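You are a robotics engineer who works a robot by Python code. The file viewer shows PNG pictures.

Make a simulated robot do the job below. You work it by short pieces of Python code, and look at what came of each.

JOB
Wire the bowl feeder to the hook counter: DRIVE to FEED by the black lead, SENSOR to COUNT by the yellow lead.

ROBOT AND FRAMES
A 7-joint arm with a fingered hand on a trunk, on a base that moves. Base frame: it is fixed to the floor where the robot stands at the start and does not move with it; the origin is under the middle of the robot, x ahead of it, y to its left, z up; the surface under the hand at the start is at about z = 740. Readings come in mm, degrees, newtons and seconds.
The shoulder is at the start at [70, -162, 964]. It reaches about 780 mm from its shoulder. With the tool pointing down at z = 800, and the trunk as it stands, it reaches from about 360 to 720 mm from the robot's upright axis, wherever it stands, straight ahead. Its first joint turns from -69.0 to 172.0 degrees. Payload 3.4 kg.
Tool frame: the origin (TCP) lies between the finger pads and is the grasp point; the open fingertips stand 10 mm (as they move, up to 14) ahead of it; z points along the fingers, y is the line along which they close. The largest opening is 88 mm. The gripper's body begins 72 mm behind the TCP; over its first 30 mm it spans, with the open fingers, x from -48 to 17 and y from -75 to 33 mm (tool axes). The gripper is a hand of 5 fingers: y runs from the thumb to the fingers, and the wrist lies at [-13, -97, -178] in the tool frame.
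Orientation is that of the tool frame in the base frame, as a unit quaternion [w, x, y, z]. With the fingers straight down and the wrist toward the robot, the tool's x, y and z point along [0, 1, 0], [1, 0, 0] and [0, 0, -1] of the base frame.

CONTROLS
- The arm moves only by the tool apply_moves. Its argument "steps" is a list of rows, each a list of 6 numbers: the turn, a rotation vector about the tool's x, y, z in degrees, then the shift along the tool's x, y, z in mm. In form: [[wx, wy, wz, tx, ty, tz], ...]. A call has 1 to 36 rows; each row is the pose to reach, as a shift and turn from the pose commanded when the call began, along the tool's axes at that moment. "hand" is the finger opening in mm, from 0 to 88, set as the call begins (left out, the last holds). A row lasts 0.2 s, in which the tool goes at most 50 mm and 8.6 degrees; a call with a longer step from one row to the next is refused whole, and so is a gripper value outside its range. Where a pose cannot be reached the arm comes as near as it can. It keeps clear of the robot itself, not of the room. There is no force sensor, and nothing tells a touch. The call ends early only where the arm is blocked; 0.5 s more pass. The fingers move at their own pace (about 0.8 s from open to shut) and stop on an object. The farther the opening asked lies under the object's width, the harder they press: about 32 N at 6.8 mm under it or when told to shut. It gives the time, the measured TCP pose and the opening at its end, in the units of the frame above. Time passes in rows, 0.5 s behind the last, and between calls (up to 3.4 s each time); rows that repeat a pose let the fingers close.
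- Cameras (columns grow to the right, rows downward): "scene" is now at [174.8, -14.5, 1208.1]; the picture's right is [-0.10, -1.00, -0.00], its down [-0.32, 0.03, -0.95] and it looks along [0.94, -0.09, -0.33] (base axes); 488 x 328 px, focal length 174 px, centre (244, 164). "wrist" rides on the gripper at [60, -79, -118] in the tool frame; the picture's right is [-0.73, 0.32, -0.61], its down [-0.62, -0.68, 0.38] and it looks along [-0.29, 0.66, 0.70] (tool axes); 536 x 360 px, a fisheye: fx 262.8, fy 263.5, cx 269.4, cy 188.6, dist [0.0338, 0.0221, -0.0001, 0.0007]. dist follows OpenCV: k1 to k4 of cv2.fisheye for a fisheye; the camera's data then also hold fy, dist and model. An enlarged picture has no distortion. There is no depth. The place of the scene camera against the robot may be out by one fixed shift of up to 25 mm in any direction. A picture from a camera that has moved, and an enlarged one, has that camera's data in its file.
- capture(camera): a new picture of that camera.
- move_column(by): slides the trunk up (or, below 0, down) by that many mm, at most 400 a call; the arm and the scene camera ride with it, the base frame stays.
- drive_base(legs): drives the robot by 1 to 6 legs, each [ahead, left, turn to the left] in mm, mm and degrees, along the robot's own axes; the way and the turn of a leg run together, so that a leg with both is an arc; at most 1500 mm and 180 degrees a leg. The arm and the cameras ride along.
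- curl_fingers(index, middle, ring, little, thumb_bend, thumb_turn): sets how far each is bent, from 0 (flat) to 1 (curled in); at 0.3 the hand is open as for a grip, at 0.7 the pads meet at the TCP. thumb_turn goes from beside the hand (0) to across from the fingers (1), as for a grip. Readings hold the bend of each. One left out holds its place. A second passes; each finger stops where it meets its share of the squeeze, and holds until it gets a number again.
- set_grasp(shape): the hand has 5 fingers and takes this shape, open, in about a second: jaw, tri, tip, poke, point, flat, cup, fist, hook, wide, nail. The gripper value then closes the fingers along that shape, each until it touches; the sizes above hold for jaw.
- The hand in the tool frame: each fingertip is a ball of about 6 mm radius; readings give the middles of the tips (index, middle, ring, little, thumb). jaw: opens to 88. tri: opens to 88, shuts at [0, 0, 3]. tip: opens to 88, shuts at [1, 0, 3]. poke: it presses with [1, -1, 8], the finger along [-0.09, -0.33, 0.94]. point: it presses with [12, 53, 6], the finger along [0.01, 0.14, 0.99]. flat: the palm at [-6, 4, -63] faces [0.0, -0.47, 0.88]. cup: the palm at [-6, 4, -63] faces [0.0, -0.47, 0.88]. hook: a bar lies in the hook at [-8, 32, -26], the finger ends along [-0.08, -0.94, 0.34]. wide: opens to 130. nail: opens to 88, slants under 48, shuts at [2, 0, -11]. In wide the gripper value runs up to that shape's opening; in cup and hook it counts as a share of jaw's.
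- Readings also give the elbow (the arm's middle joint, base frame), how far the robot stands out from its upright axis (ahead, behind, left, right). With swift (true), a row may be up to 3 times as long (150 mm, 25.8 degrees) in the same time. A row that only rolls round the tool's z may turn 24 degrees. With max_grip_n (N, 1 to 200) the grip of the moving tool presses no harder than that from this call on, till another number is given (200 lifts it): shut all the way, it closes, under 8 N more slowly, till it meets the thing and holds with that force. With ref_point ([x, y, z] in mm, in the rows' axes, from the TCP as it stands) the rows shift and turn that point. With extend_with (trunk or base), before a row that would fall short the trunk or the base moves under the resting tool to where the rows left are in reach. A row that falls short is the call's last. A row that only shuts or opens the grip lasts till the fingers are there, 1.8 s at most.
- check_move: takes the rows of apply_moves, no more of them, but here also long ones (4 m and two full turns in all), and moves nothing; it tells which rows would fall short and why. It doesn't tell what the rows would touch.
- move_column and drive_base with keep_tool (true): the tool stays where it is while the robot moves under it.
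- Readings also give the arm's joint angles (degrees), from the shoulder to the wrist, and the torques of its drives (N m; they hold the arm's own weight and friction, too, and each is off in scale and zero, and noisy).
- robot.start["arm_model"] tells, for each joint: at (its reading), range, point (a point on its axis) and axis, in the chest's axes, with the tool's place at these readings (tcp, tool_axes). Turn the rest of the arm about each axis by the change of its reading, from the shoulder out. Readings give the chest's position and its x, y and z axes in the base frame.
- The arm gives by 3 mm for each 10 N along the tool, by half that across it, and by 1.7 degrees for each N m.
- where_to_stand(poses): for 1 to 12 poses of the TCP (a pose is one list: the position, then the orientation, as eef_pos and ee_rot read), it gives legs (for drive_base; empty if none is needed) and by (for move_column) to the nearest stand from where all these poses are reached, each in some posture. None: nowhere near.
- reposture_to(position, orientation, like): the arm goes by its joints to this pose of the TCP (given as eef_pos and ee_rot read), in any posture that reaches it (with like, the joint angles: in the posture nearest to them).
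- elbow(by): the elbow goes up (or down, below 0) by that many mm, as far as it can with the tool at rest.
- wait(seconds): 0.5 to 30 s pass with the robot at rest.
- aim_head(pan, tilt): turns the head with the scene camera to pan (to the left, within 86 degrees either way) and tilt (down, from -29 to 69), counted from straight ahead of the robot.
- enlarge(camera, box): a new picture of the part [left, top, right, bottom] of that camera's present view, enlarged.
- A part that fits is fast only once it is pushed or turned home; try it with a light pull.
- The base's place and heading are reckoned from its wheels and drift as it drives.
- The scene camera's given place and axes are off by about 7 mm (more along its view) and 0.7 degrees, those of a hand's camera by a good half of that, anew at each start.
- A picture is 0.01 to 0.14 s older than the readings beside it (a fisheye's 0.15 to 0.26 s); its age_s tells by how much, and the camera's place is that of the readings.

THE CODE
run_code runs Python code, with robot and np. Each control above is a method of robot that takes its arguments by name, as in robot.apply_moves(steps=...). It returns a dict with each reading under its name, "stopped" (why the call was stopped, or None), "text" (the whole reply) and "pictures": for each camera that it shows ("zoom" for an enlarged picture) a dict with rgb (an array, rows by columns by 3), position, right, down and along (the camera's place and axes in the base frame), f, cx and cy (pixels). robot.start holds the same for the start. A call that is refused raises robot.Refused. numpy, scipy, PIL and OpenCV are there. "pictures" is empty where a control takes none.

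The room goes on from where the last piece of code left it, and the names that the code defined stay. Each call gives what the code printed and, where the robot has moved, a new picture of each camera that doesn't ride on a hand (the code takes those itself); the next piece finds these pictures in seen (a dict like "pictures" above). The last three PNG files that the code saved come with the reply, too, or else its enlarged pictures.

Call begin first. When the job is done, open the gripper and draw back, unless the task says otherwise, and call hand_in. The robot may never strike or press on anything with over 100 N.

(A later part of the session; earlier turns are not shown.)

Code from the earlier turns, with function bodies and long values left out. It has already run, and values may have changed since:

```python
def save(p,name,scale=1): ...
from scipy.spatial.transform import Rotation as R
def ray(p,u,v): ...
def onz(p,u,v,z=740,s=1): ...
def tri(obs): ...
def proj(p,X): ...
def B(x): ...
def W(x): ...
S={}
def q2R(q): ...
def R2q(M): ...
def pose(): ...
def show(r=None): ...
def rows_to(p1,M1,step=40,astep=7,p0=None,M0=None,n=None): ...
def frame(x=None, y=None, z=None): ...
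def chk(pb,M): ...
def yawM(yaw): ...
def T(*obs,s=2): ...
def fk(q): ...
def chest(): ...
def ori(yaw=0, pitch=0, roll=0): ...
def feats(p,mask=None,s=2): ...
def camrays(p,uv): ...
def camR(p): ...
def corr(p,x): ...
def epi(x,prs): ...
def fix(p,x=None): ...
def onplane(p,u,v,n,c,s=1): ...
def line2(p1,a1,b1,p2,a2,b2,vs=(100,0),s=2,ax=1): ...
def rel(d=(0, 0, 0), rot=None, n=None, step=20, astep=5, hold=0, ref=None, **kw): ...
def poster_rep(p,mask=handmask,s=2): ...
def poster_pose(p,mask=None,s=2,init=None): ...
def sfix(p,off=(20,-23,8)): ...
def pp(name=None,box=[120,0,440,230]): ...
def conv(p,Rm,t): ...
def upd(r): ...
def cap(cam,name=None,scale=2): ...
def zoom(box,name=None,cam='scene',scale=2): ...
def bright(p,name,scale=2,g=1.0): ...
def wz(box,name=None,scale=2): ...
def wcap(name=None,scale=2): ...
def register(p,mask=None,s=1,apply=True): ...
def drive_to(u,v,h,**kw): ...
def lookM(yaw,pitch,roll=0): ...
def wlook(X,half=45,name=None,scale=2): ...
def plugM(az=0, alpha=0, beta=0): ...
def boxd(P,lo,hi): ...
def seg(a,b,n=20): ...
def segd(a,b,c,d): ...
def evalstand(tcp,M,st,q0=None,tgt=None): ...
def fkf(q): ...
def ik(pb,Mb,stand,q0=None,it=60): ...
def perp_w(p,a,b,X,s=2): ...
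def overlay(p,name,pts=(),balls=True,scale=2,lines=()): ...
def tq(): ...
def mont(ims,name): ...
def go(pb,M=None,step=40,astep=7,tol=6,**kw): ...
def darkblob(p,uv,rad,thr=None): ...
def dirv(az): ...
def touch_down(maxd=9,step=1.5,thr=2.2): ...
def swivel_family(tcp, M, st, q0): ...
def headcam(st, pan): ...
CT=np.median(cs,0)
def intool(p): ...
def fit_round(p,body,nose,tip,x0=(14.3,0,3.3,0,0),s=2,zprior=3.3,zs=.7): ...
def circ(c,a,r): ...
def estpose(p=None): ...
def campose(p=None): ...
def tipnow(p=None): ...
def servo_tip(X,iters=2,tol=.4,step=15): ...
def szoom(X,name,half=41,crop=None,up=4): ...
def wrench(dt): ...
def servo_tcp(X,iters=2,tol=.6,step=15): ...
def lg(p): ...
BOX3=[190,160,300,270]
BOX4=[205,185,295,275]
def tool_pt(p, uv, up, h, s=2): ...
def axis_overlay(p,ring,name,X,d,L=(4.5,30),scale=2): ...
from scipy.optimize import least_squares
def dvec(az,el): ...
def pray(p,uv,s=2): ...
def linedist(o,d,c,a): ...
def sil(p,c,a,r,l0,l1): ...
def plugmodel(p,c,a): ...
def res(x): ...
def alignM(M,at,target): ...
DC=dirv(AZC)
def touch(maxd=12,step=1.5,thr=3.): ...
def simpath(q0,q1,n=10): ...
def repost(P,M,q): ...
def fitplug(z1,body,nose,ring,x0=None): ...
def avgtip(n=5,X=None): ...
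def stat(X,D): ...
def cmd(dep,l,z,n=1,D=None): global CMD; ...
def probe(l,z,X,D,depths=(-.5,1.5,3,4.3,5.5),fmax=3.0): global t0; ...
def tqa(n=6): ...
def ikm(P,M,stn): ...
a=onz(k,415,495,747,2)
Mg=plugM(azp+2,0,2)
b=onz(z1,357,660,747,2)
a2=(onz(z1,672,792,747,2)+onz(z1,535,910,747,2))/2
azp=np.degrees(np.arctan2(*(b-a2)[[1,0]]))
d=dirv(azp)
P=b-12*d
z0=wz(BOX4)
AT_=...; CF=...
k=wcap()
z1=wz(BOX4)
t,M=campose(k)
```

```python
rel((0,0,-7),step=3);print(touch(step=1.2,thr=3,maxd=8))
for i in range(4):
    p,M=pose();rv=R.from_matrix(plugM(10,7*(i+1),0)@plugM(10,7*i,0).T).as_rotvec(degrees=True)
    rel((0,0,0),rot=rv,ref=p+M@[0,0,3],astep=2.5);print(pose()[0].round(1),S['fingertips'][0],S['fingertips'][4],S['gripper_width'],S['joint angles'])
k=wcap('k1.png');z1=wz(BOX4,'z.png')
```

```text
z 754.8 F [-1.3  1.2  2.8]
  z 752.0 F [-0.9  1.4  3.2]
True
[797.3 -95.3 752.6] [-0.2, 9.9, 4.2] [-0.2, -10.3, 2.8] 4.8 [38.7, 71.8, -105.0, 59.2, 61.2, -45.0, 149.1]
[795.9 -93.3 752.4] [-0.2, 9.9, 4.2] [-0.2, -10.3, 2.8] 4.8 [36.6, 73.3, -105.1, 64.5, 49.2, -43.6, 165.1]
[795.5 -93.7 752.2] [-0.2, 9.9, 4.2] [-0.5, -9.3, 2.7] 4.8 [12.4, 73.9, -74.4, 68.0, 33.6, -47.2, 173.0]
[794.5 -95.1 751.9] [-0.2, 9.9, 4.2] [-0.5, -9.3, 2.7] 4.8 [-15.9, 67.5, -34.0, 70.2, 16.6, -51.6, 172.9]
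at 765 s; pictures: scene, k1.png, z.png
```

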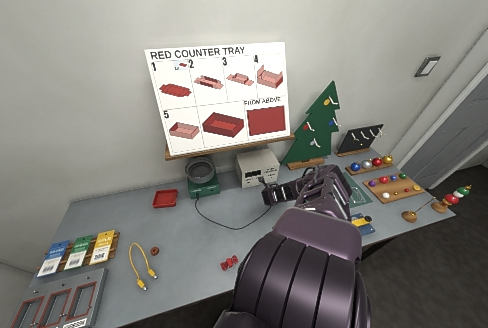

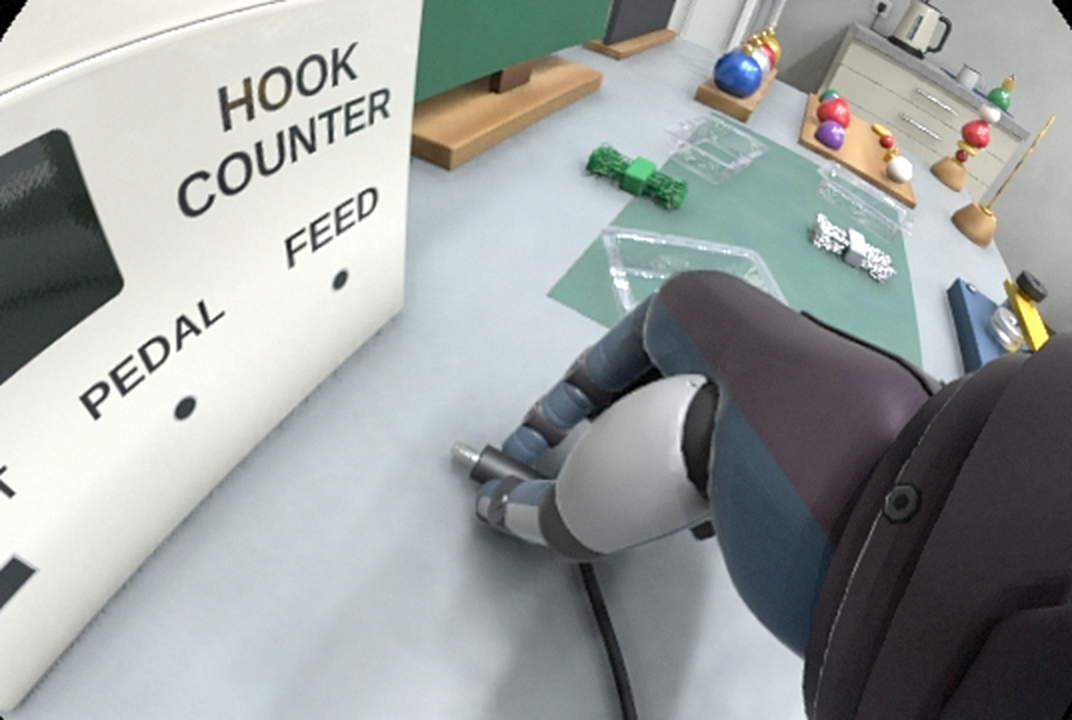

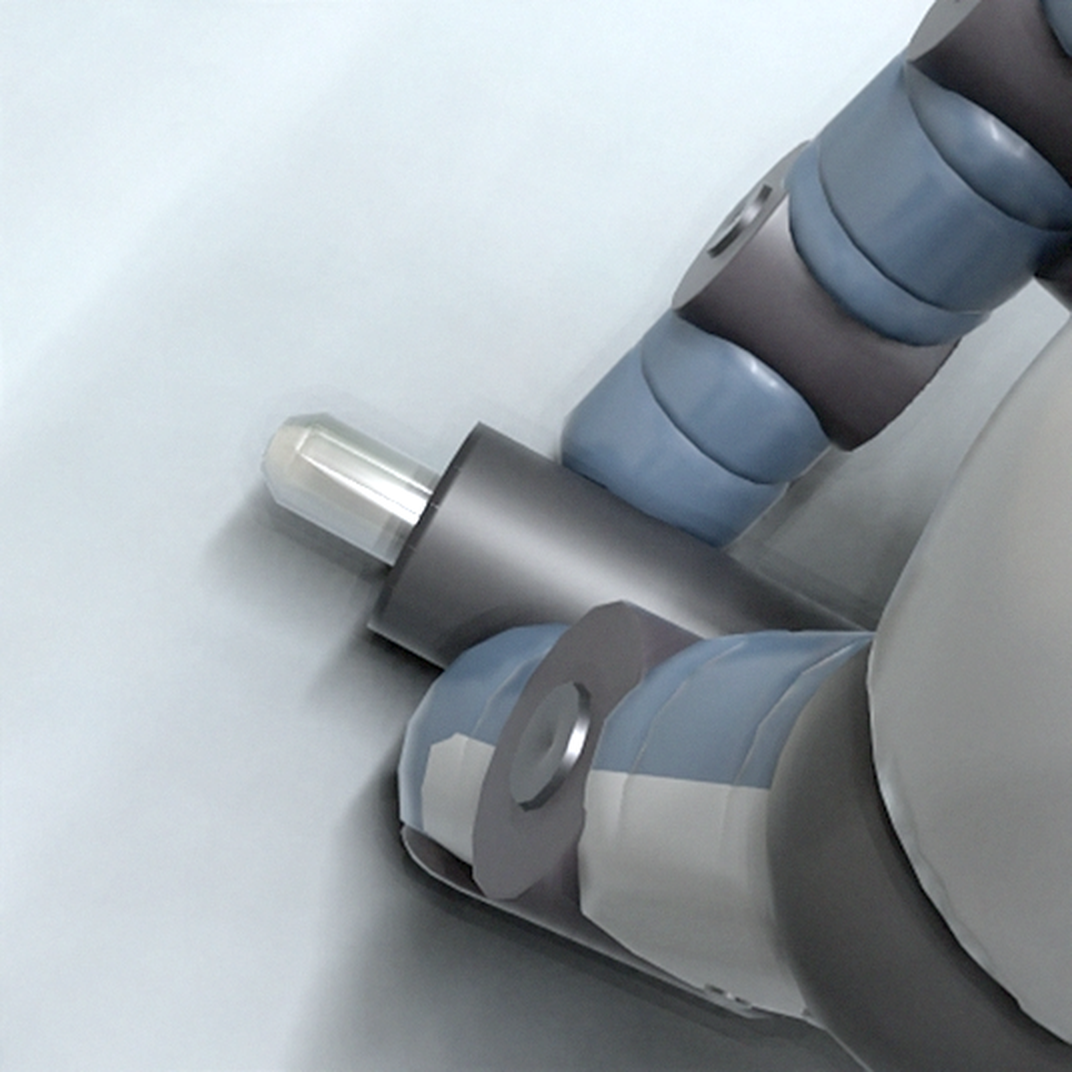

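```python
rel((0,0,0),n=1,hold=3,hand=0,max_grip_n=12);print(S['fingertips'][0],S['fingertips'][4],S['gripper_width'])
z0=wz(BOX4)
rel((5,0,14),step=3);print(S['fingertips'][0],S['fingertips'][4],S['gripper_width'],S['joint angles'])
go((812,-98,778),plugM(7,28,22),step=5,astep=2.5);show();print(S['fingertips'][0],S['fingertips'][4],S['gripper_width'])
k=wcap('k1.png');z1=wz(BOX4,'z.png');bright(z0,'z0.png',1)
```

```text
[-0.2, 9.9, 4.2] [1.7, -8.2, 2.1] 4.9
[11.9, 6.4, 3.7] [-2.1, -5.7, 2.0] 5.4 [-22.4, 66.7, -22.3, 72.9, 16.3, -53.8, 167.5]
t 770.7 tcp(bench) [813.5 -97.7 778.5] x [ 0.9  -0.06  0.43] y [ 0.11 -0.92 -0.37] z [ 0.42  0.38 -0.82] w 0.3 stopped None
  joints [-34.4, 67.6, -3.9, 66.5, 45.8, -33.6, 146.4] elbow [ 525.8 -101.3 1138.7] robot [190.3 188.6] 45.79 chest z 1251.7999999999997
[1.6, -2.9, 1.7] [-6.4, -0.1, 0.6] 0.3
at 774 s; pictures: scene, k1.png, z.png, z0.png
```

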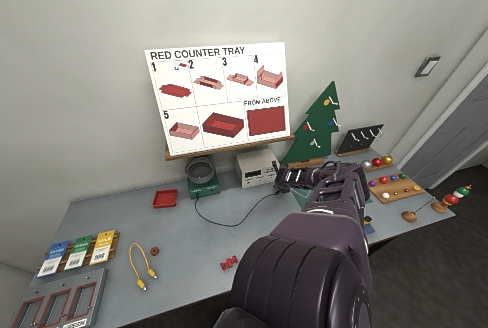

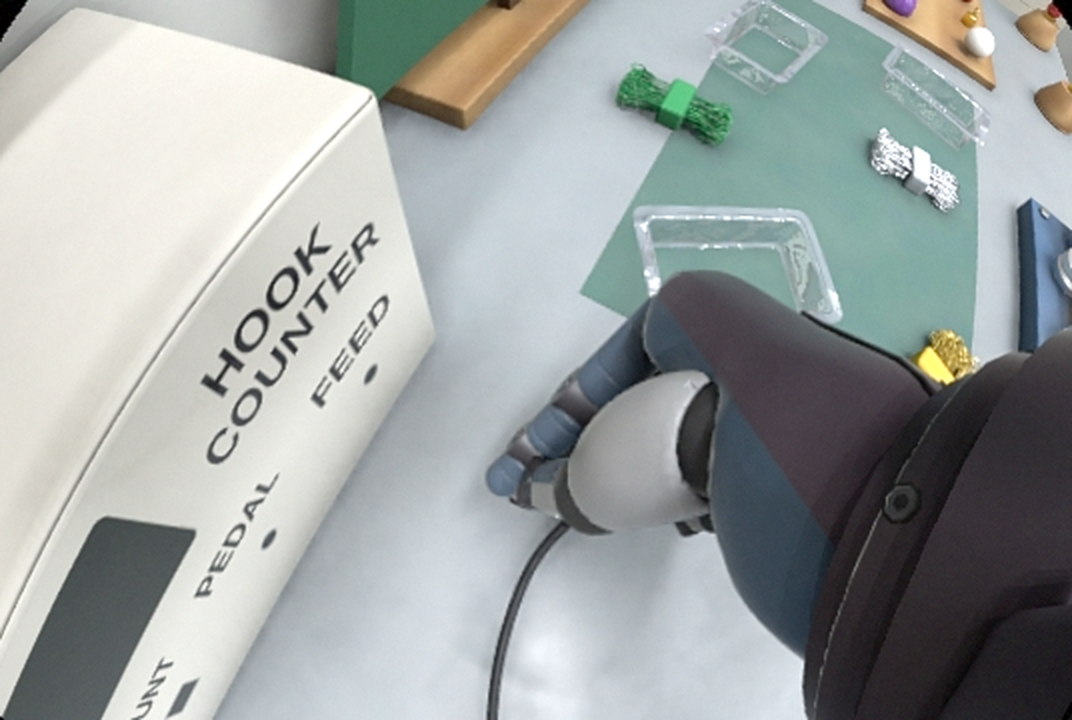

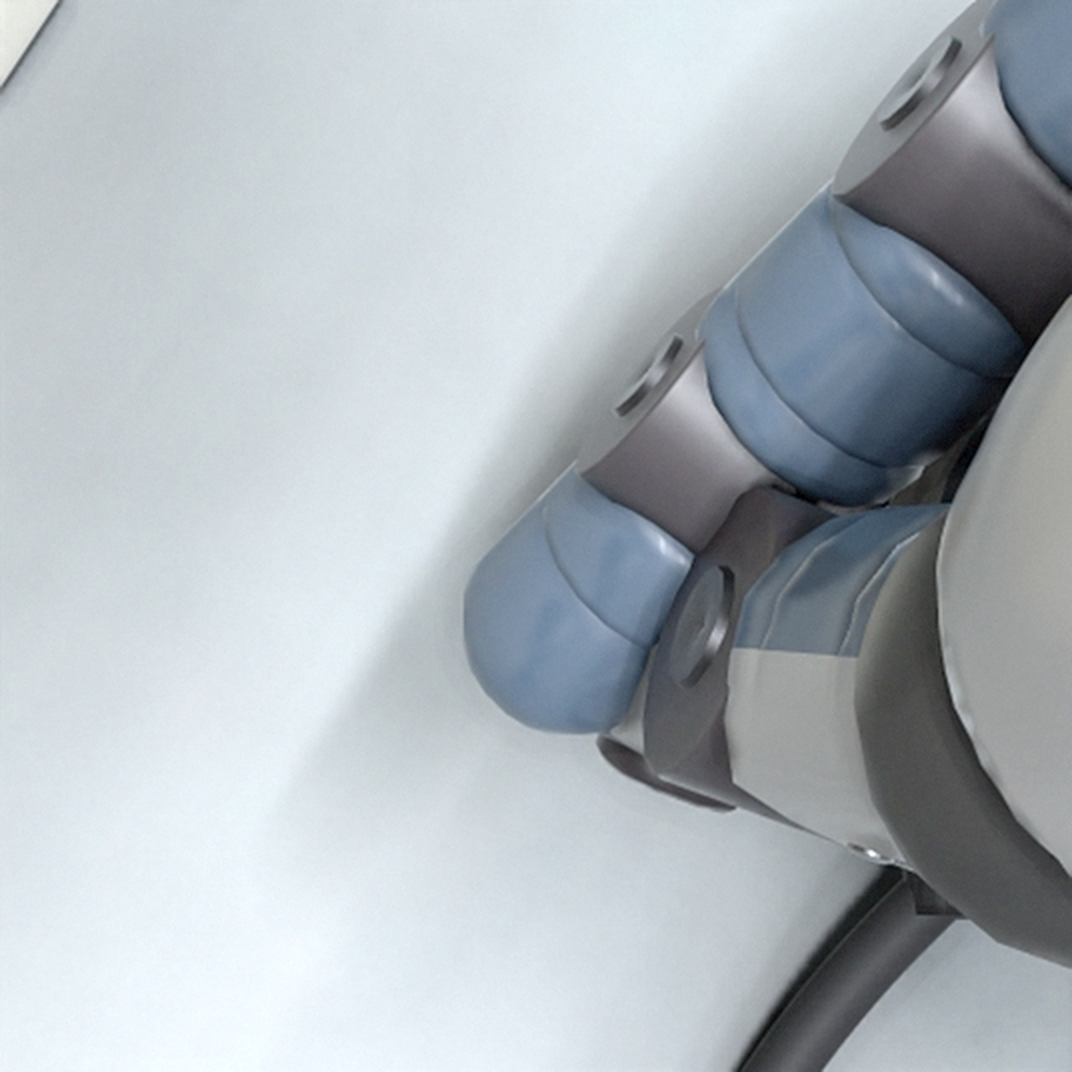

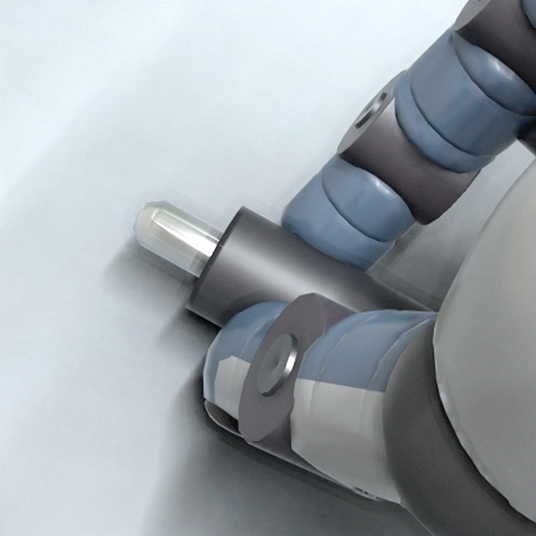

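```python
rel((-25,0,30),hand=22,max_grip_n=6)
go((765,-90,815),plugM(20,10,10));show()
k=wcap('k1.png')
```

```text
t 777.6 tcp(bench) [763.9 -88.8 814.7] x [0.94 0.31 0.17] y [ 0.34 -0.93 -0.17] z [ 0.11  0.22 -0.97] w 23.0 stopped None
  joints [-52.6, 67.3, 18.1, 85.4, 41.3, -56.0, 127.0] elbow [ 507.5 -126.4 1166. ] robot [190.3 188.6] 45.79 chest z 1252.3999999999999
at 778 s; pictures: scene, k1.png
```

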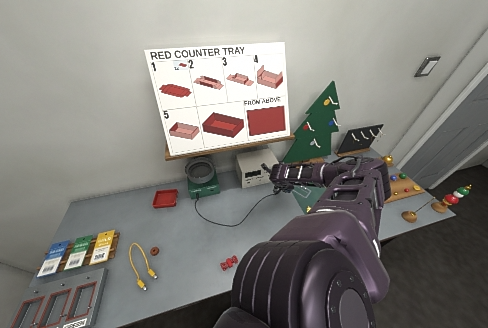

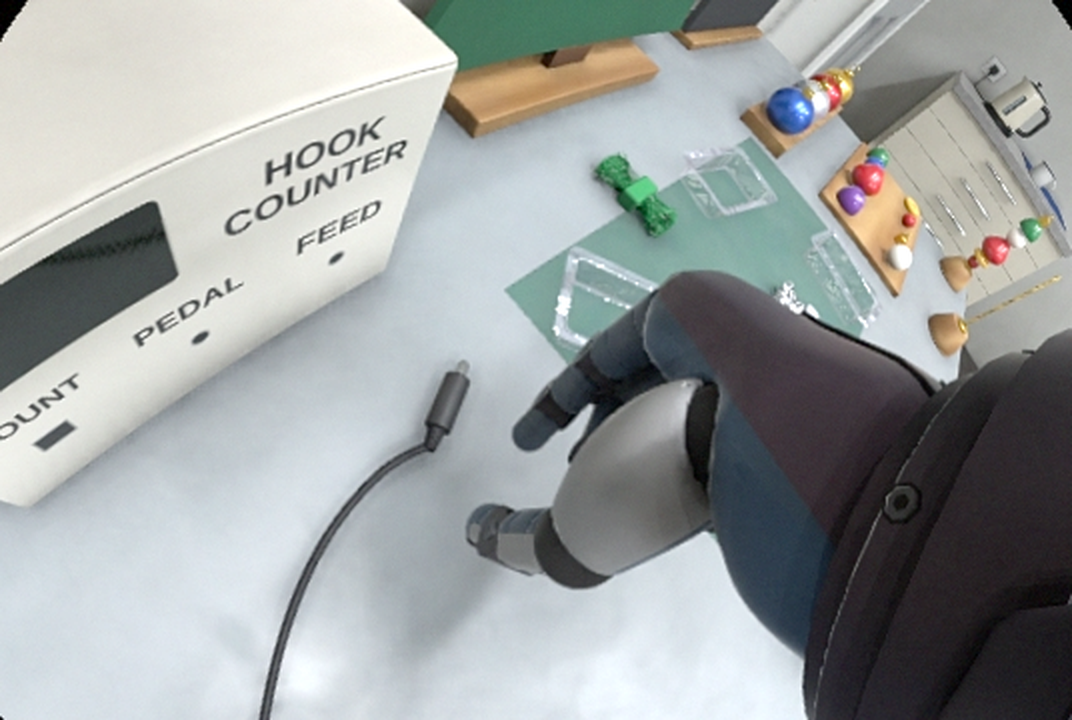

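```python
a=onz(k,438,428,747,2);b=onz(k,458,378,747,2);azp=np.degrees(np.arctan2(*(b-a)[[1,0]]));print(a,b,azp)
rel((-15,0,30))
upd(robot.move_column(by=-120,keep_tool=True))
stn=(190.3,188.6,45.8,S['chest position'][2])
Pq=np.array([740,-100,850.]);Mq=plugM(100,0,0)
q1,e,_,m=ik(Pq,Mq,stn,[48,109,-107,95,13,-6,102.]);simpath(np.array(S['joint angles']),q1,4)
repost(Pq,Mq,q1)
upd(robot.set_grasp(shape='tri'))
c=(a+b)/2
go(c+[-8,0,50],plugM(azp+178,0,0),hand=23,max_grip_n=7)
servo_tcp(c+[0,0,25]);k=wcap();overlay(k,'k1.png',[a,b]);show()
```

```text
[ 795.1 -105.5  747. ] [ 807.3 -127.7  747. ] -61.093228835947485
0.0 [747. -90. 847.] wrist [699. -64. 986.] elbow [ 454. -159. 1089.] cam [764. -26. 991.]
0.2 [799.  95. 804.] wrist [733.  77. 936.] elbow [ 543. -104. 1076.] cam [763. 145. 949.]
0.5 [825. 150. 826.] wrist [752. 113. 949.] elbow [ 589.  -74. 1134.] cam [743. 187. 955.]
0.8 [832.  53. 860.] wrist [757.  23. 984.] elbow [ 568.  -94. 1208.] cam [731.  93. 974.]
1.0 [ 739. -101.  849.] wrist [ 678. -125.  982.] elbow [ 483. -148. 1232.] cam [651. -55. 972.]
tcp [ 802.3 -117.1  772.2] err [ 1.1 -0.5  0.2] q [-34.2, 50.8, 44.4, 57.7, 89.0, -47.8, -48.9]
t 789.6 tcp(bench) [ 800.9 -117.8  771.6] x [-0.45  0.89 -0.  ] y [0.89 0.45 0.  ] z [ 0. -0. -1.] w 22.6 stopped None
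  joints [-34.2, 50.8, 44.5, 57.8, 89.0, -47.8, -48.9] elbow [ 476.9 -107.6 1025. ] robot [190.3 188.6] 45.79 chest z 1187.8999999999999
at 790 s; pictures: scene, k1.png
```

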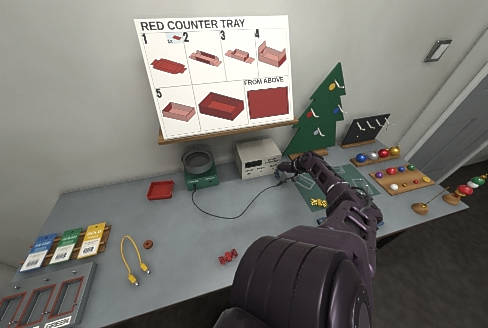

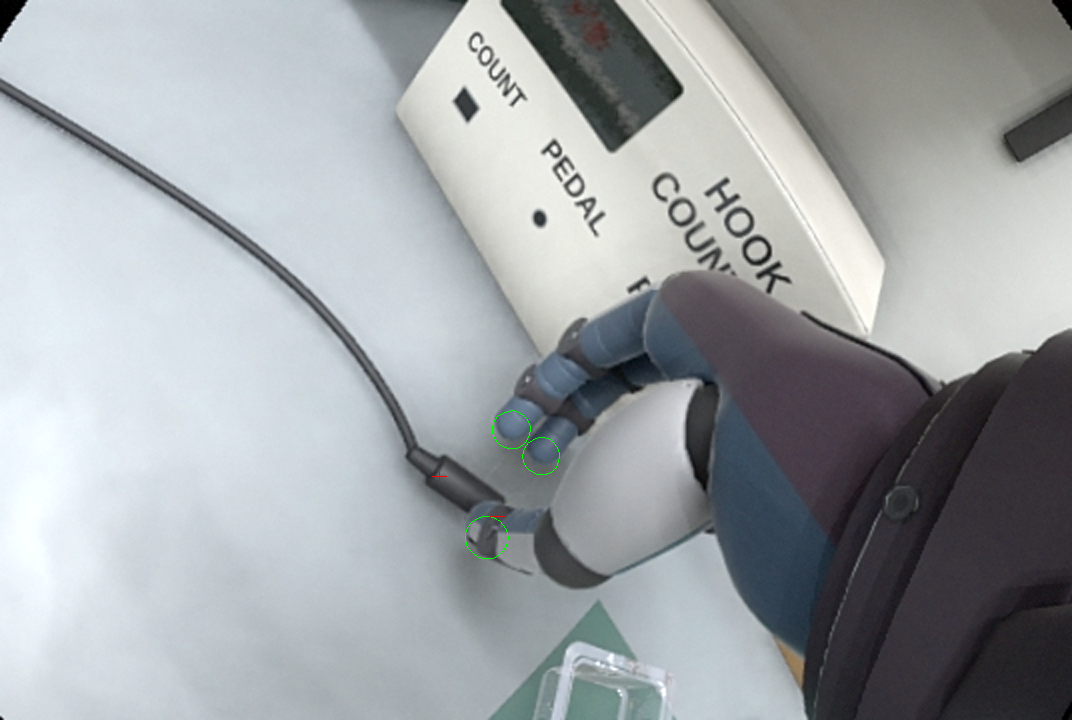

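```python
a=onz(k,436,470,747,2);P=a+13.5*dirv(azp);P[2]=757;print(P)
def touch(maxd=12,step=1.5,thr=3.):
    t0=tq();out=[]
    for i in range(int(maxd/step)):
        rel((0,0,-step),n=1);F_=wrench(tq()-t0);out.append((round(float(pose()[0][2]),1),round(float(F_[2]),1)))
        if F_[2]>thr and pose()[0][2]<755.5: print(out);return True
    print(out);return False
servo_tcp(P,step=6);print(touch(step=1.4,thr=4))
rel((0,0,0),n=1,hold=5,hand=0,max_grip_n=7);print(S['fingertips'])
rel((0,0,10),step=3);print(S['fingertips'])
go((760,-70,763),plugM(125,0,1),step=10,astep=4);print(S['joint angles'])
go((715,10,763),plugM(145,0,1),step=12,astep=4);print(S['joint angles'])
go((752,25,760),plugM(155,0,1),step=10,astep=4);show();print(S['fingertips'])
rel((0,0,-9),step=3)
rel((0,0,0),n=1,hold=3,hand=22)
rel((-5,0,55),step=10)
k=wcap('k1.png');show()
```

```text
[ 801.9 -115.5  757. ]
tcp [ 803.  -114.3  755.9] err [ 1.1  1.2 -1.1] q [-30.5, 50.3, 42.2, 54.0, 89.2, -47.2, -52.0]
[(756.5, 3.5), (753.6, 3.1), (752.1, 1.6), (751.1, 1.4), (750.6, 2.1), (750.1, 4.1)]
True
[[7.5, 8.8, 2.4], [-7.9, 9.2, 3.0], [-20.4, -5.8, -51.6], [-30.0, -7.1, -57.0], [-0.8, -11.7, 2.3]]
[[7.7, 7.6, 3.6], [-6.4, 8.8, 3.3], [-20.8, -4.4, -54.5], [-31.4, -5.0, -58.9], [0.0, -12.2, 3.4]]
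[-40.7, 45.3, 43.9, 74.8, 84.5, -47.8, -43.6]
[-43.5, 43.3, 38.9, 88.4, 86.1, -50.0, -51.9]
t 803.9 tcp(bench) [754.2  26.4 758.5] x [-0.91  0.42 -0.01] y [ 0.42  0.91 -0.02] z [-0.   -0.02 -1.  ] w 6.0 stopped None
  joints [-32.0, 50.1, 31.6, 76.5, 91.6, -56.2, -64.4] elbow [ 475.6 -100.3 1017.1] robot [190.3 188.6] 45.79 chest z 1188.0999999999997
[[7.8, 9.0, 3.2], [-7.1, 9.1, 2.7], [-20.8, -4.4, -54.5], [-31.4, -5.0, -58.9], [0.5, -11.8, 2.6]]
t 809.1 tcp(bench) [749.4  27.  805.4] x [-0.91  0.42 -0.01] y [ 0.42  0.91 -0.02] z [-0.   -0.02 -1.  ] w 20.0 stopped None
  joints [-39.5, 51.5, 39.8, 85.8, 91.0, -59.0, -56.8] elbow [ 469.4 -118.1 1037.5] robot [190.3 188.6] 45.79 chest z 1188.0999999999997
at 809 s; pictures: scene, k1.png
```

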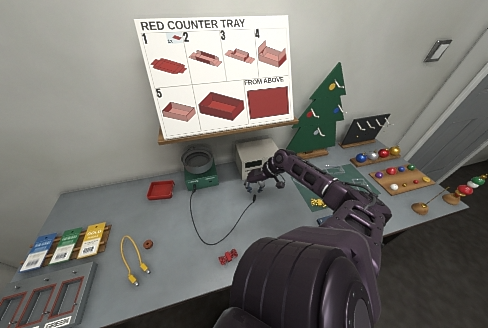

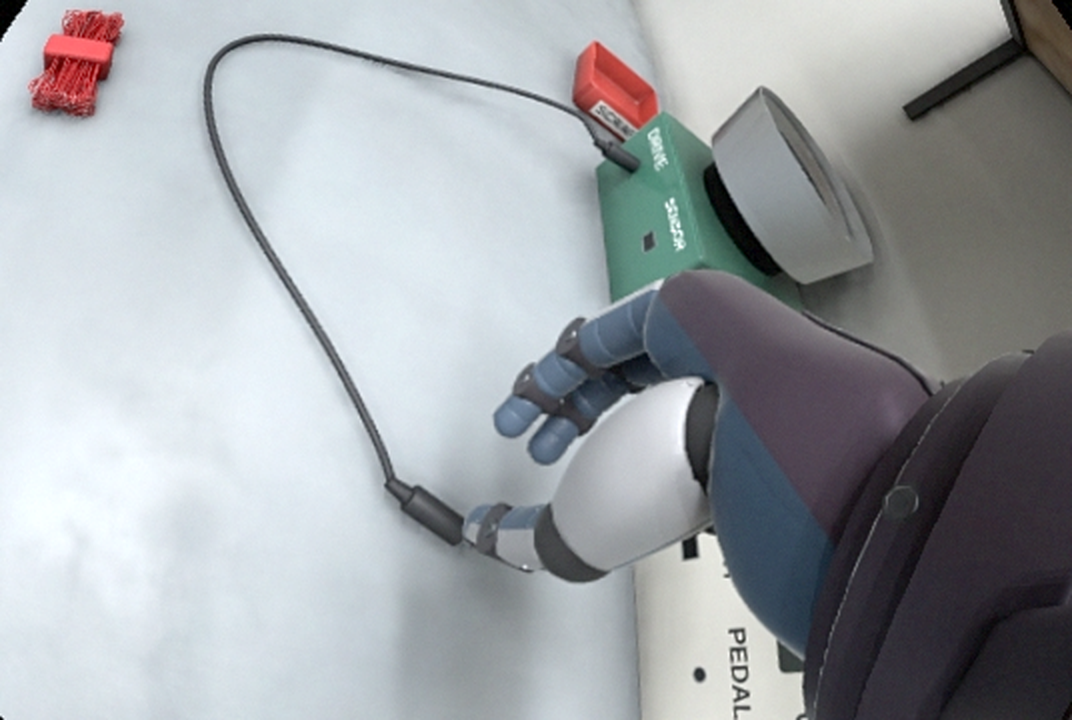

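```python
a=onz(k,411,499,747,2);b=onz(k,458,533,747,2);azp=np.degrees(np.arctan2(*(b-a)[[1,0]]));print(a,b,azp)
for az in [110,70,35]:
    go((735,10,820),plugM(az,0,2));print(S['joint angles'],S['elbow'].round(0))
upd(robot.elbow(by=120));print(S['joint angles'],S['elbow'].round(0))
upd(robot.move_column(by=60,keep_tool=True));print(S['joint angles'],S['elbow'].round(0))
go((735,15,815),plugM(5,0,2));print(S['joint angles'],S['elbow'].round(0))
upd(robot.set_grasp(shape='tip'))
d=dirv(azp);P=b-12*d
go(P+[0,0,40],plugM(azp+4,0,0),hand=21);show()
servo_tcp(P+[0,0,18]);k=wcap();z1=wz(BOX3,'z.png')
```

```text
[740.2  30.2 747. ] [761.5  20.  747. ] -25.525047269810845
[-45.6, 40.8, 46.2, 107.2, 51.6, -55.2, 8.2] [ 409. -131. 1019.]
[-35.3, 37.8, 38.6, 114.4, 20.9, -77.7, 55.5] [416. -99. 985.]
[-57.9, 76.9, 24.5, 110.8, 38.1, -81.3, 128.4] [ 545. -108. 1131.]
[-61.9, 78.1, 27.4, 111.1, 39.0, -80.3, 129.5] [ 547. -106. 1139.]
[-67.3, 95.8, 11.4, 104.8, 42.2, -63.3, 149.3] [ 603.  -52. 1217.]
t 817.0 tcp(bench) [735.9   7.3 819.2] x [0.91 0.41 0.  ] y [ 0.41 -0.91 -0.03] z [-0.01  0.03 -1.  ] w 20.0 stopped None
  joints [-67.4, 110.5, 0.2, 101.7, 55.6, -53.9, 164.1] elbow [ 639.3    4.7 1245.5] robot [190.3 188.6] 45.79 chest z 1229.4999999999998
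Traceback (most recent call last):
  File "code165", line 6, in <module>
    go((735,15,815),plugM(5,0,2));print(S['joint angles'],S['elbow'].round(0))
    ~~^^^^^^^^^^^^^^^^^^^^^^^^^^^
  File "code64", line 9, in go
    show(); raise Exception('SHORT %.1f mm %.1f deg %s'%(e,a,[l for l in r['text'].split('\n') if 'short' in l]))
            ^^^^^^^^^^^^^^^^^^^^^^^^^^^^^^^^^^^^^^^^^^^^^^^^^^^^^^^^^^^^^^^^^^^^^^^^^^^^^^^^^^^^^^^^^^^^^^^^^^^^^
Exception: SHORT 8.8 mm 19.3 deg ['out of reach, approached as far as the arm can: row 3 (row 3: joint 1 at its end (1 is at the shoulder); short by 4.0 mm and 7.0 degrees)']
at 817 s; pictures: scene
```

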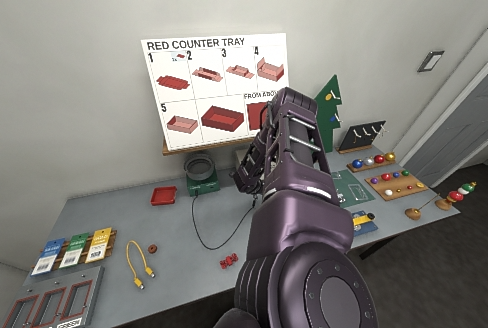

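```python
def pathbox(q0,q1,n=20):
    cp,cM=chest();A=[]
    for s in np.linspace(0,1,n+1):
        p,M,pts,axs=fkf(q0+(q1-q0)*s);A.append([cp+cM@p,cp+cM@pts[-1],cp+cM@pts[3],cp+cM@(p+M@CT)])
    A=np.array(A)
    for i,nm in enumerate(['tcp','wrist','elbow','cam']): print(nm,A[:,i].min(0).round(0),A[:,i].max(0).round(0))
    return A
stn=(190.3,188.6,45.8,S['chest position'][2])
Pq=np.array([725,0,850.]);Mq=plugM(25,0,2)
for seed in ([20,90,-70,100,50,-70,145.],[45,88,-95,100,55,-70,148.]):
    q1,e,_,m=ik(Pq,Mq,stn,seed,it=14);print(q1.round(0),e,m);A=pathbox(np.array(S['joint angles']),q1)
```

```text
[ 21.  93. -68. 108.  48. -72. 148.] 3.1776437161565096e-13 8.761512244160059
tcp [725. -43. 820.] [751.   8. 866.]
wrist [689.  14. 955.] [709.  57. 997.]
elbow [ 585.  -82. 1221.] [ 638.    3. 1266.]
cam [748.  53. 945.] [771. 101. 988.]
[ 47.  92. -93. 108.  48. -73. 147.] 2.6812987050722663e-13 7.788617512985795
tcp [724. -60. 820.] [754.   8. 874.]
wrist [688.  -0. 955.] [ 711.   57. 1003.]
elbow [ 580.  -88. 1217.] [ 638.    3. 1272.]
cam [748.  37. 945.] [774. 101. 995.]
at 817 s; pictures: none, as the robot has not moved
```

```python
repost(Pq,Mq,q1);show()
upd(robot.move_column(by=1255-S['chest position'][2],keep_tool=True))
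go((735,15,815),plugM(5,0,2));print(S['joint angles'],S['elbow'].round(0))
upd(robot.set_grasp(shape='tip'))
d=dirv(azp);P=b-12*d
go(P+[0,0,40],plugM(azp+4,0,0),hand=21);show()
servo_tcp(P+[0,0,18]);k=wcap();z1=wz(BOX3,'z.png')
```

```text
t 820.3 tcp(bench) [724.4  -1.5 849. ] x [ 0.91  0.42 -0.01] y [ 0.42 -0.91 -0.03] z [-0.02  0.03 -1.  ] w 20.0 stopped None
  joints [22.5, 94.8, -68.1, 110.7, 50.2, -73.9, 146.9] elbow [ 584.8  -78.7 1219.3] robot [190.4 188.7] 45.79 chest z 1214.7999999999997
[22.8, 77.9, -65.8, 90.6, 55.6, -79.6, 155.2] [ 599.  -46. 1177.]
t 825.2 tcp(bench) [749.8  24.2 786. ] x [ 0.93 -0.36  0.  ] y [-0.36 -0.93 -0.  ] z [ 0. -0. -1.] w 23.8 stopped None
  joints [40.7, 67.2, -83.4, 66.8, 73.6, -81.6, 163.4] elbow [ 619.7    7.9 1145.9] robot [190.3 188.6] 45.79 chest z 1253.5999999999997
tcp [749.8  24.4 765. ] err [-0.8 -0.8 -0. ] q [41.1, 63.4, -87.3, 60.9, 75.2, -78.0, 162.1]
at 828 s; pictures: scene, z.png
```

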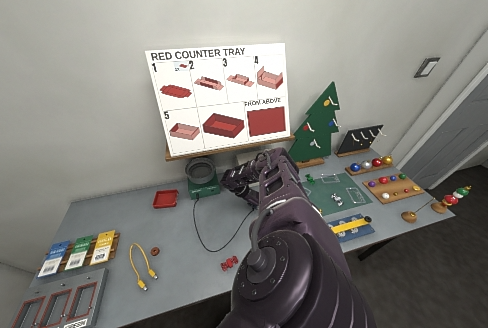

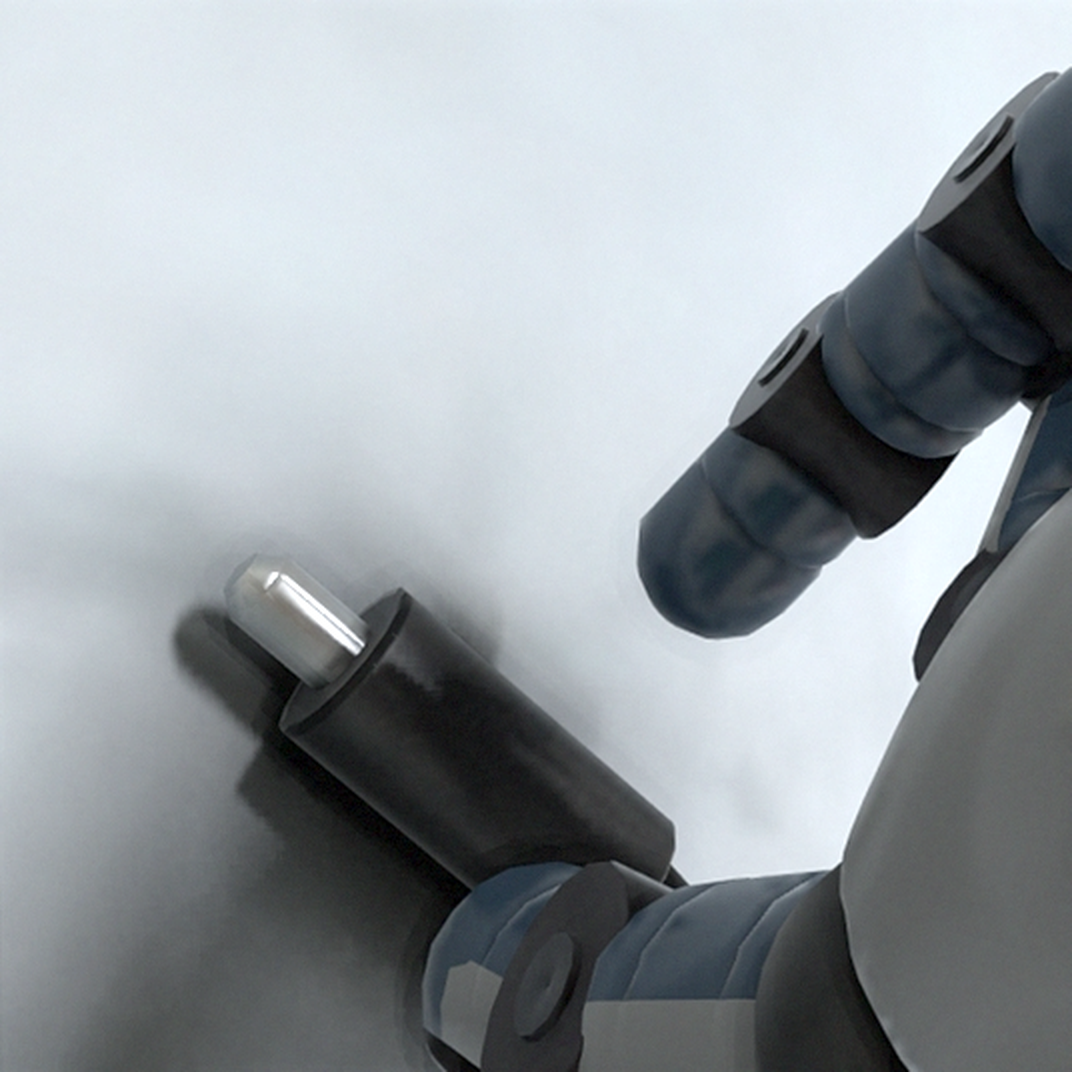

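```python
b=onz(z1,343,660,747,2);a2=(onz(z1,672,822,747,2)+onz(z1,545,955,747,2))/2
azp=np.degrees(np.arctan2(*(b-a2)[[1,0]]));d=dirv(azp);print(b,azp)
P=b-12.5*d;P[2]=757
def fg(): print(S['fingertips'][0],S['fingertips'][4],S['gripper_width'],S['joint angles'])
go(P+[0,0,6],plugM(azp+2,0,0));servo_tcp(P,step=6);print(touch(step=1.4,thr=5,maxd=14))
rel((0,0,0),n=1,hold=6,hand=0,max_grip_n=6);fg()
rel((0,0,9),step=2.5);fg()
z0=wz(BOX4)
go((770,-30,759),plugM(-10,0,0),step=8,astep=4);fg()
go((805,-95,759),plugM(14,0,0),step=8,astep=4);fg()
rel((0,0,-5),step=3);print(touch(step=1.2,thr=3,maxd=8))
for i in range(3):
    p,M=pose();rv=R.from_matrix(plugM(14,7*(i+1),0)@plugM(14,7*i,0).T).as_rotvec(degrees=True)
    rel((0,0,0),rot=rv,ref=p+M@[0,0,3],astep=2.5);fg()
k=wcap();z1=wz(BOX4,'z.png');bright(z0,'z0.png',1)
```

```text
[764.5  17.3 747. ] -25.15837716390513
tcp [753.4  22.4 757.3] err [ 0.2 -0.2  0.3] q [40.4, 61.2, -86.6, 55.8, 76.6, -77.5, 160.2]
[(756.0, 2.1), (755.3, 2.4), (754.2, 3.4), (751.2, 2.9), (750.7, 2.5), (750.7, 5.4)]
True
[1.0, 8.0, 2.8] [-0.3, -11.1, 3.1] 5.1 [39.8, 59.7, -86.4, 52.9, 76.8, -76.7, 159.0]
[1.0, 8.0, 2.8] [-0.3, -11.1, 3.1] 4.5 [41.8, 61.4, -89.2, 56.1, 77.8, -76.6, 160.6]
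[1.0, 8.0, 2.8] [1.3, -11.0, 3.7] 4.2 [38.5, 65.7, -90.2, 55.5, 73.2, -68.4, 148.2]
[1.0, 8.0, 2.8] [2.4, -8.8, 3.5] 4.9 [32.5, 69.9, -91.9, 52.0, 64.6, -48.8, 130.6]
[(752.5, -0.7), (751.1, -1.3), (751.1, 0.3), (751.0, 4.7)]
True
[0.8, 9.3, 4.1] [0.8, -9.7, 3.4] 4.8 [29.5, 70.8, -92.3, 56.0, 55.9, -44.1, 144.8]
[0.8, 9.3, 4.1] [0.4, -10.5, 2.9] 4.8 [26.8, 72.5, -92.2, 61.1, 44.9, -41.6, 160.2]
[0.9, 8.8, 4.5] [0.4, -10.5, 2.9] 4.1 [16.6, 73.2, -81.4, 65.0, 30.8, -42.5, 173.7]
at 846 s; pictures: scene, z.png, z0.png
```

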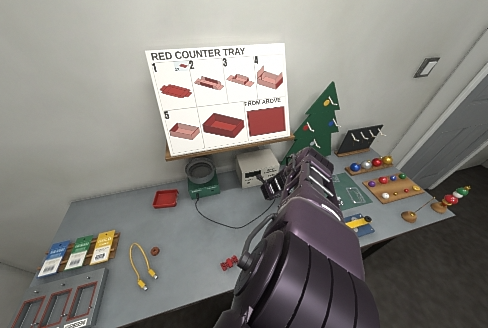

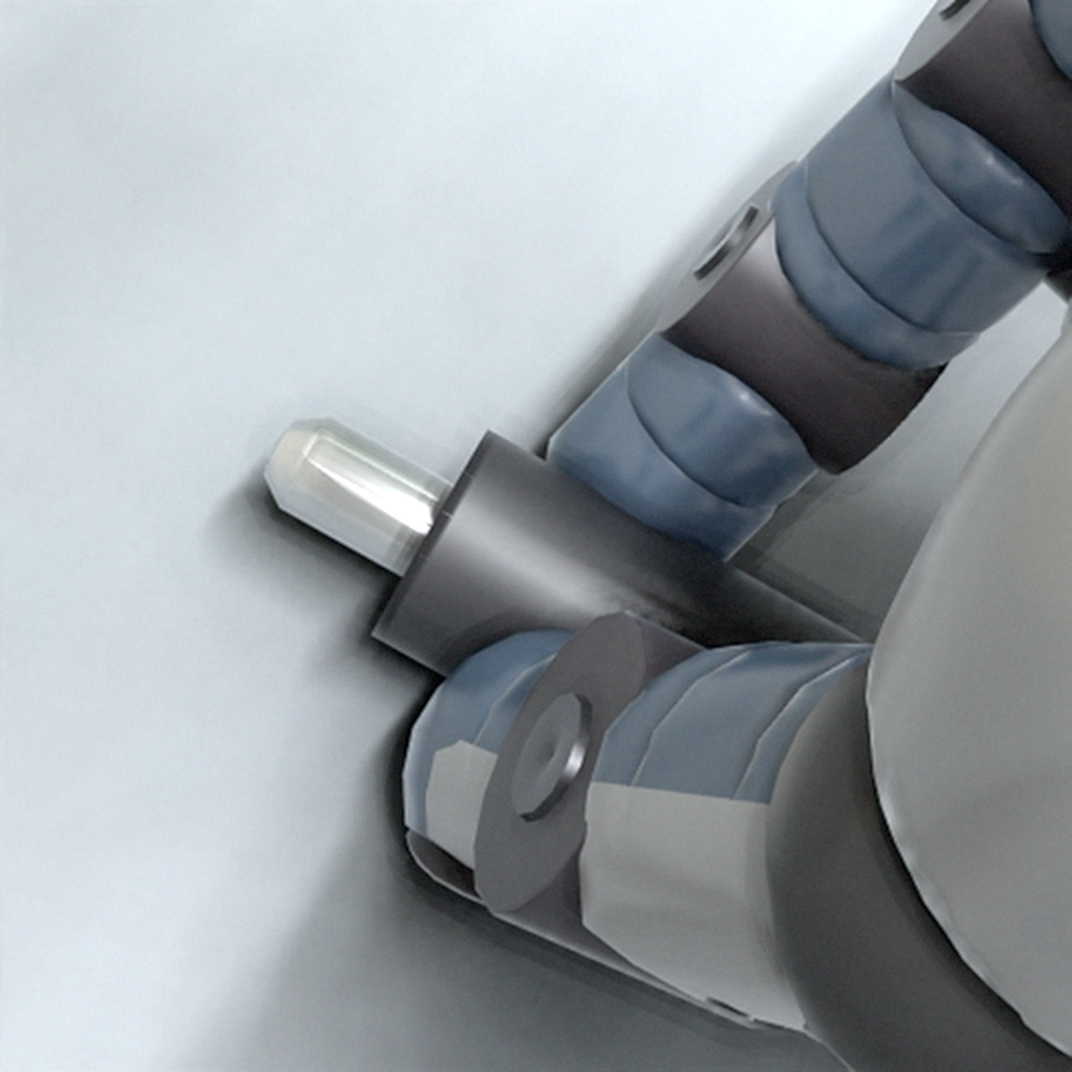

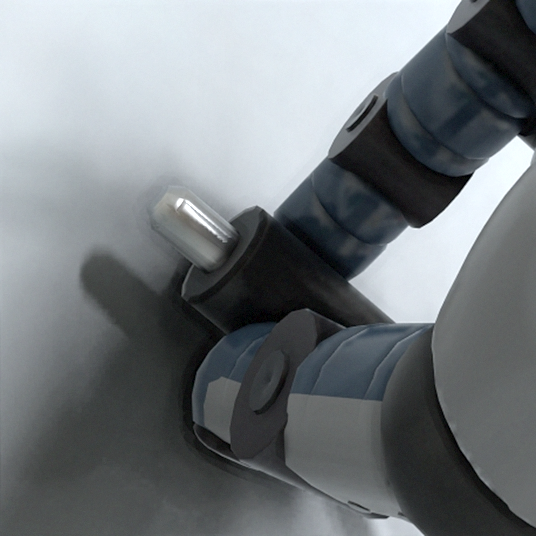

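```python
def fit2(z1,body,nose,front,x0,prior=None):
    t,M=campose(z1) if False else campose(k)
    def res(x):
        c=x[:3];a=dvec(x[3],x[4]);r=[linedist(*pray(z1,u),c,a)-6 for u in body]+[(linedist(*pray(z1,u),c,a)-2.68) for u in nose]
        C=np.array([proj(z1,X) for X in circ(c-.3*a,a,5.9)]);C=(C+.5)*2-.5
        for u in front:
            A=C[:-1];Bv=C[1:]-A;tt=np.clip(((u-A)*Bv).sum(1)/(Bv*Bv).sum(1),0,1);r.append(np.linalg.norm(A+tt[:,None]*Bv-u,axis=1).min()/19)
        if prior is not None: r+=list(prior(c,a,t,M))
        return r
    f=least_squares(res,x0);c=f.x[:3];a=dvec(*f.x[3:])
    print('fit',f.x.round(1).tolist(),'res',np.abs(f.fun).max().round(2),'tool',(M.T@(c-t)).round(1).tolist(),(M.T@a).round(3).tolist())
    return M.T@(c-t),M.T@a
c0=onz(z1,431,532,747.3,2);print(c0)
args=([(374,636),(444,678),(490,431),(730,564),(868,641)],[(280,510),(402,575),(331,419),(450,484)],[(374,630),(403,575),(428,530),(452,488),(487,433)])
CF,AT_=fit2(z1,*args,np.r_[c0,8,0])
CF,AT_=fit2(z1,*args,np.r_[c0,8,0],lambda c,a,t,M:[(c[2]-747.4)*.1,a[2]*5])
TIP=CF+9.3*AT_
rel((0,0,7),step=2);fg()
rel((0,0,10),step=3);fg()
Mi=alignM(plugM(8,21,18),AT_,DC);F=np.array([869.8,-102.5,780.8])
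go(F-14*DC-Mi@TIP,Mi,step=4,astep=2.5);fg()
k=wcap();z1=wz(BOX3);t,M=campose(k);overlay(z1,'z.png',[F],balls=False,lines=plugmodel(z1,t+M@CF,M@AT_))
s1=szoom(F-8*DC,'s.png',half=20,up=2)
```

```text
[816.  -94.2 747.3]
fit [815.8, -92.1, 750.9, 11.5, -0.5] res 0.1 tool [10.9, -0.3, 4.8] [0.928, 0.053, 0.368]
fit [816.1, -93.1, 749.2, 11.7, -0.4] res 0.18 tool [10.3, 0.7, 6.4] [0.929, 0.049, 0.367]
[0.8, 9.2, 3.9] [0.1, -10.4, 2.0] 3.9 [16.0, 74.5, -80.4, 66.9, 30.7, -43.4, 173.7]
[0.8, 9.2, 3.9] [1.5, -8.7, 2.6] 3.3 [15.9, 76.4, -80.1, 69.6, 30.7, -44.2, 174.0]
[0.8, 9.2, 3.9] [1.8, -9.4, 3.4] 2.8 [12.8, 78.9, -72.2, 58.1, 66.8, -27.2, 149.8]
at 852 s; pictures: scene, z.png, s.png
```

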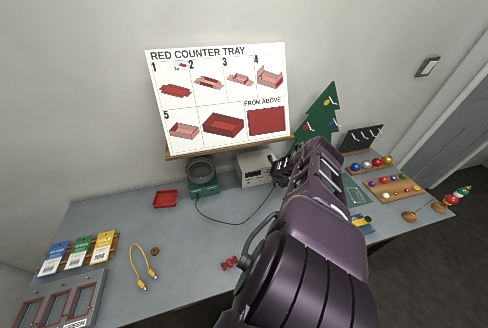

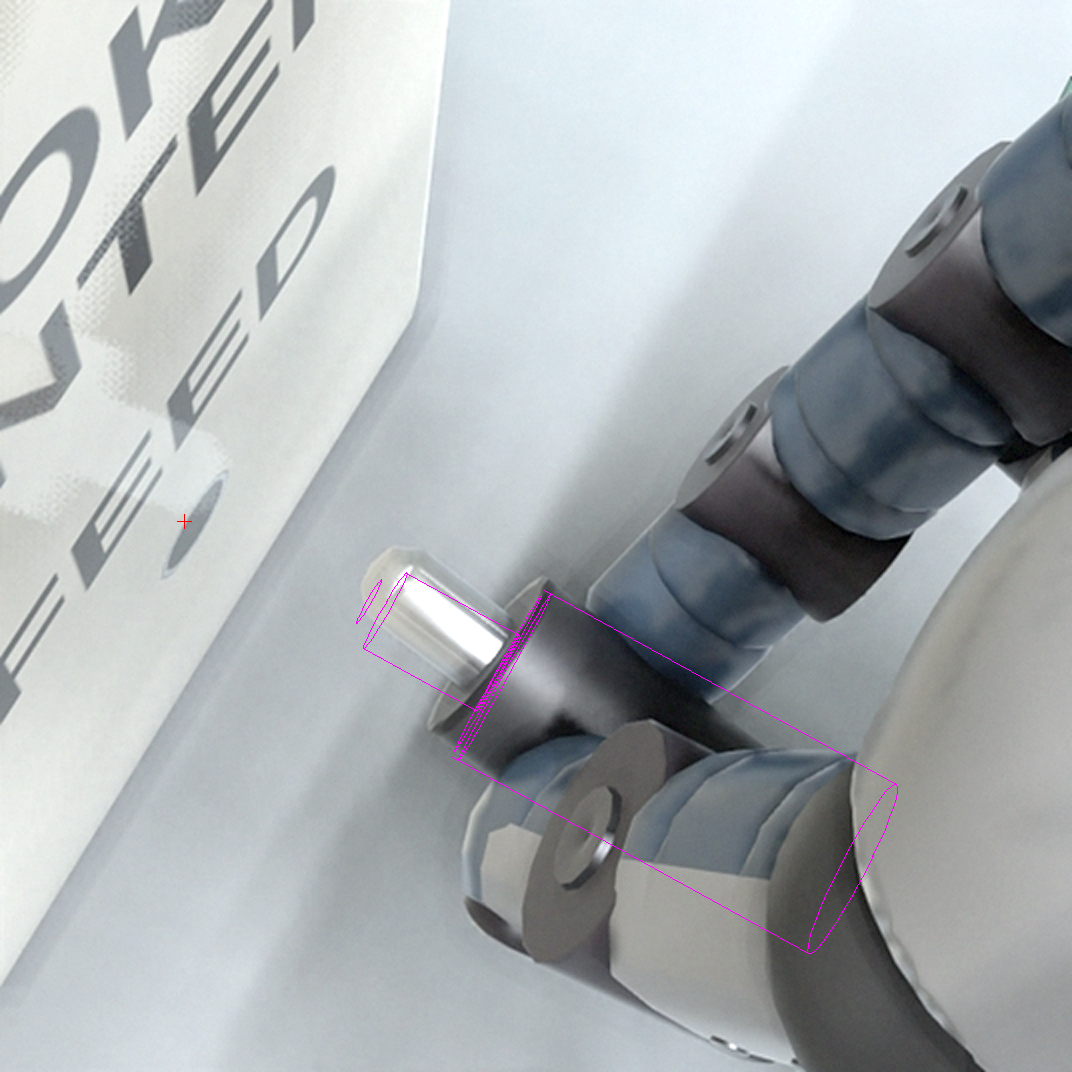

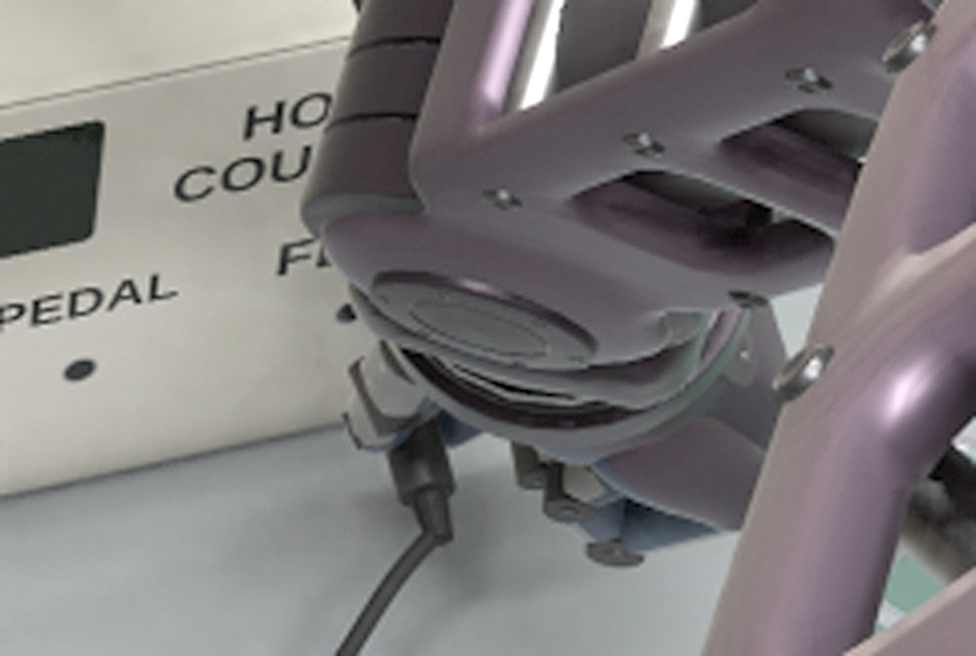

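```python
c0=t+M@CF
CF,AT_=fit2(z1,[(434,730),(500,779),(553,583),(710,708),(755,746)],[(373,612),(455,682),(422,553),(511,622)],[(431,719),(449,688),(511,607),(544,579),(466,710),(503,668),(535,620)],np.r_[c0+[0,0,3],0,12])
TIP=CF+9.3*AT_;print(TIP,t+M@TIP)
def onface(p,uv,X,D,s=2):
    o,d=pray(p,uv,s);return o+d*((X-o)@D)/(d@D)
print(onz(z1,197,525,780.8,2),'cam',z1['position'])
overlay(z1,'z.png',[F],balls=False,lines=plugmodel(z1,t+M@CF,M@AT_))
```

```text
fit [848.7, -105.5, 777.9, -9.7, -6.9] res 0.23 tool [10.3, 3.4, 9.8] [0.874, 0.261, 0.409]
[18.4  5.9 13.6] [ 857.8 -107.1  776.8]
[ 868.9 -102.7  780.8] cam [841.6 -71.7 938.1]
at 852 s; pictures: z.png
```

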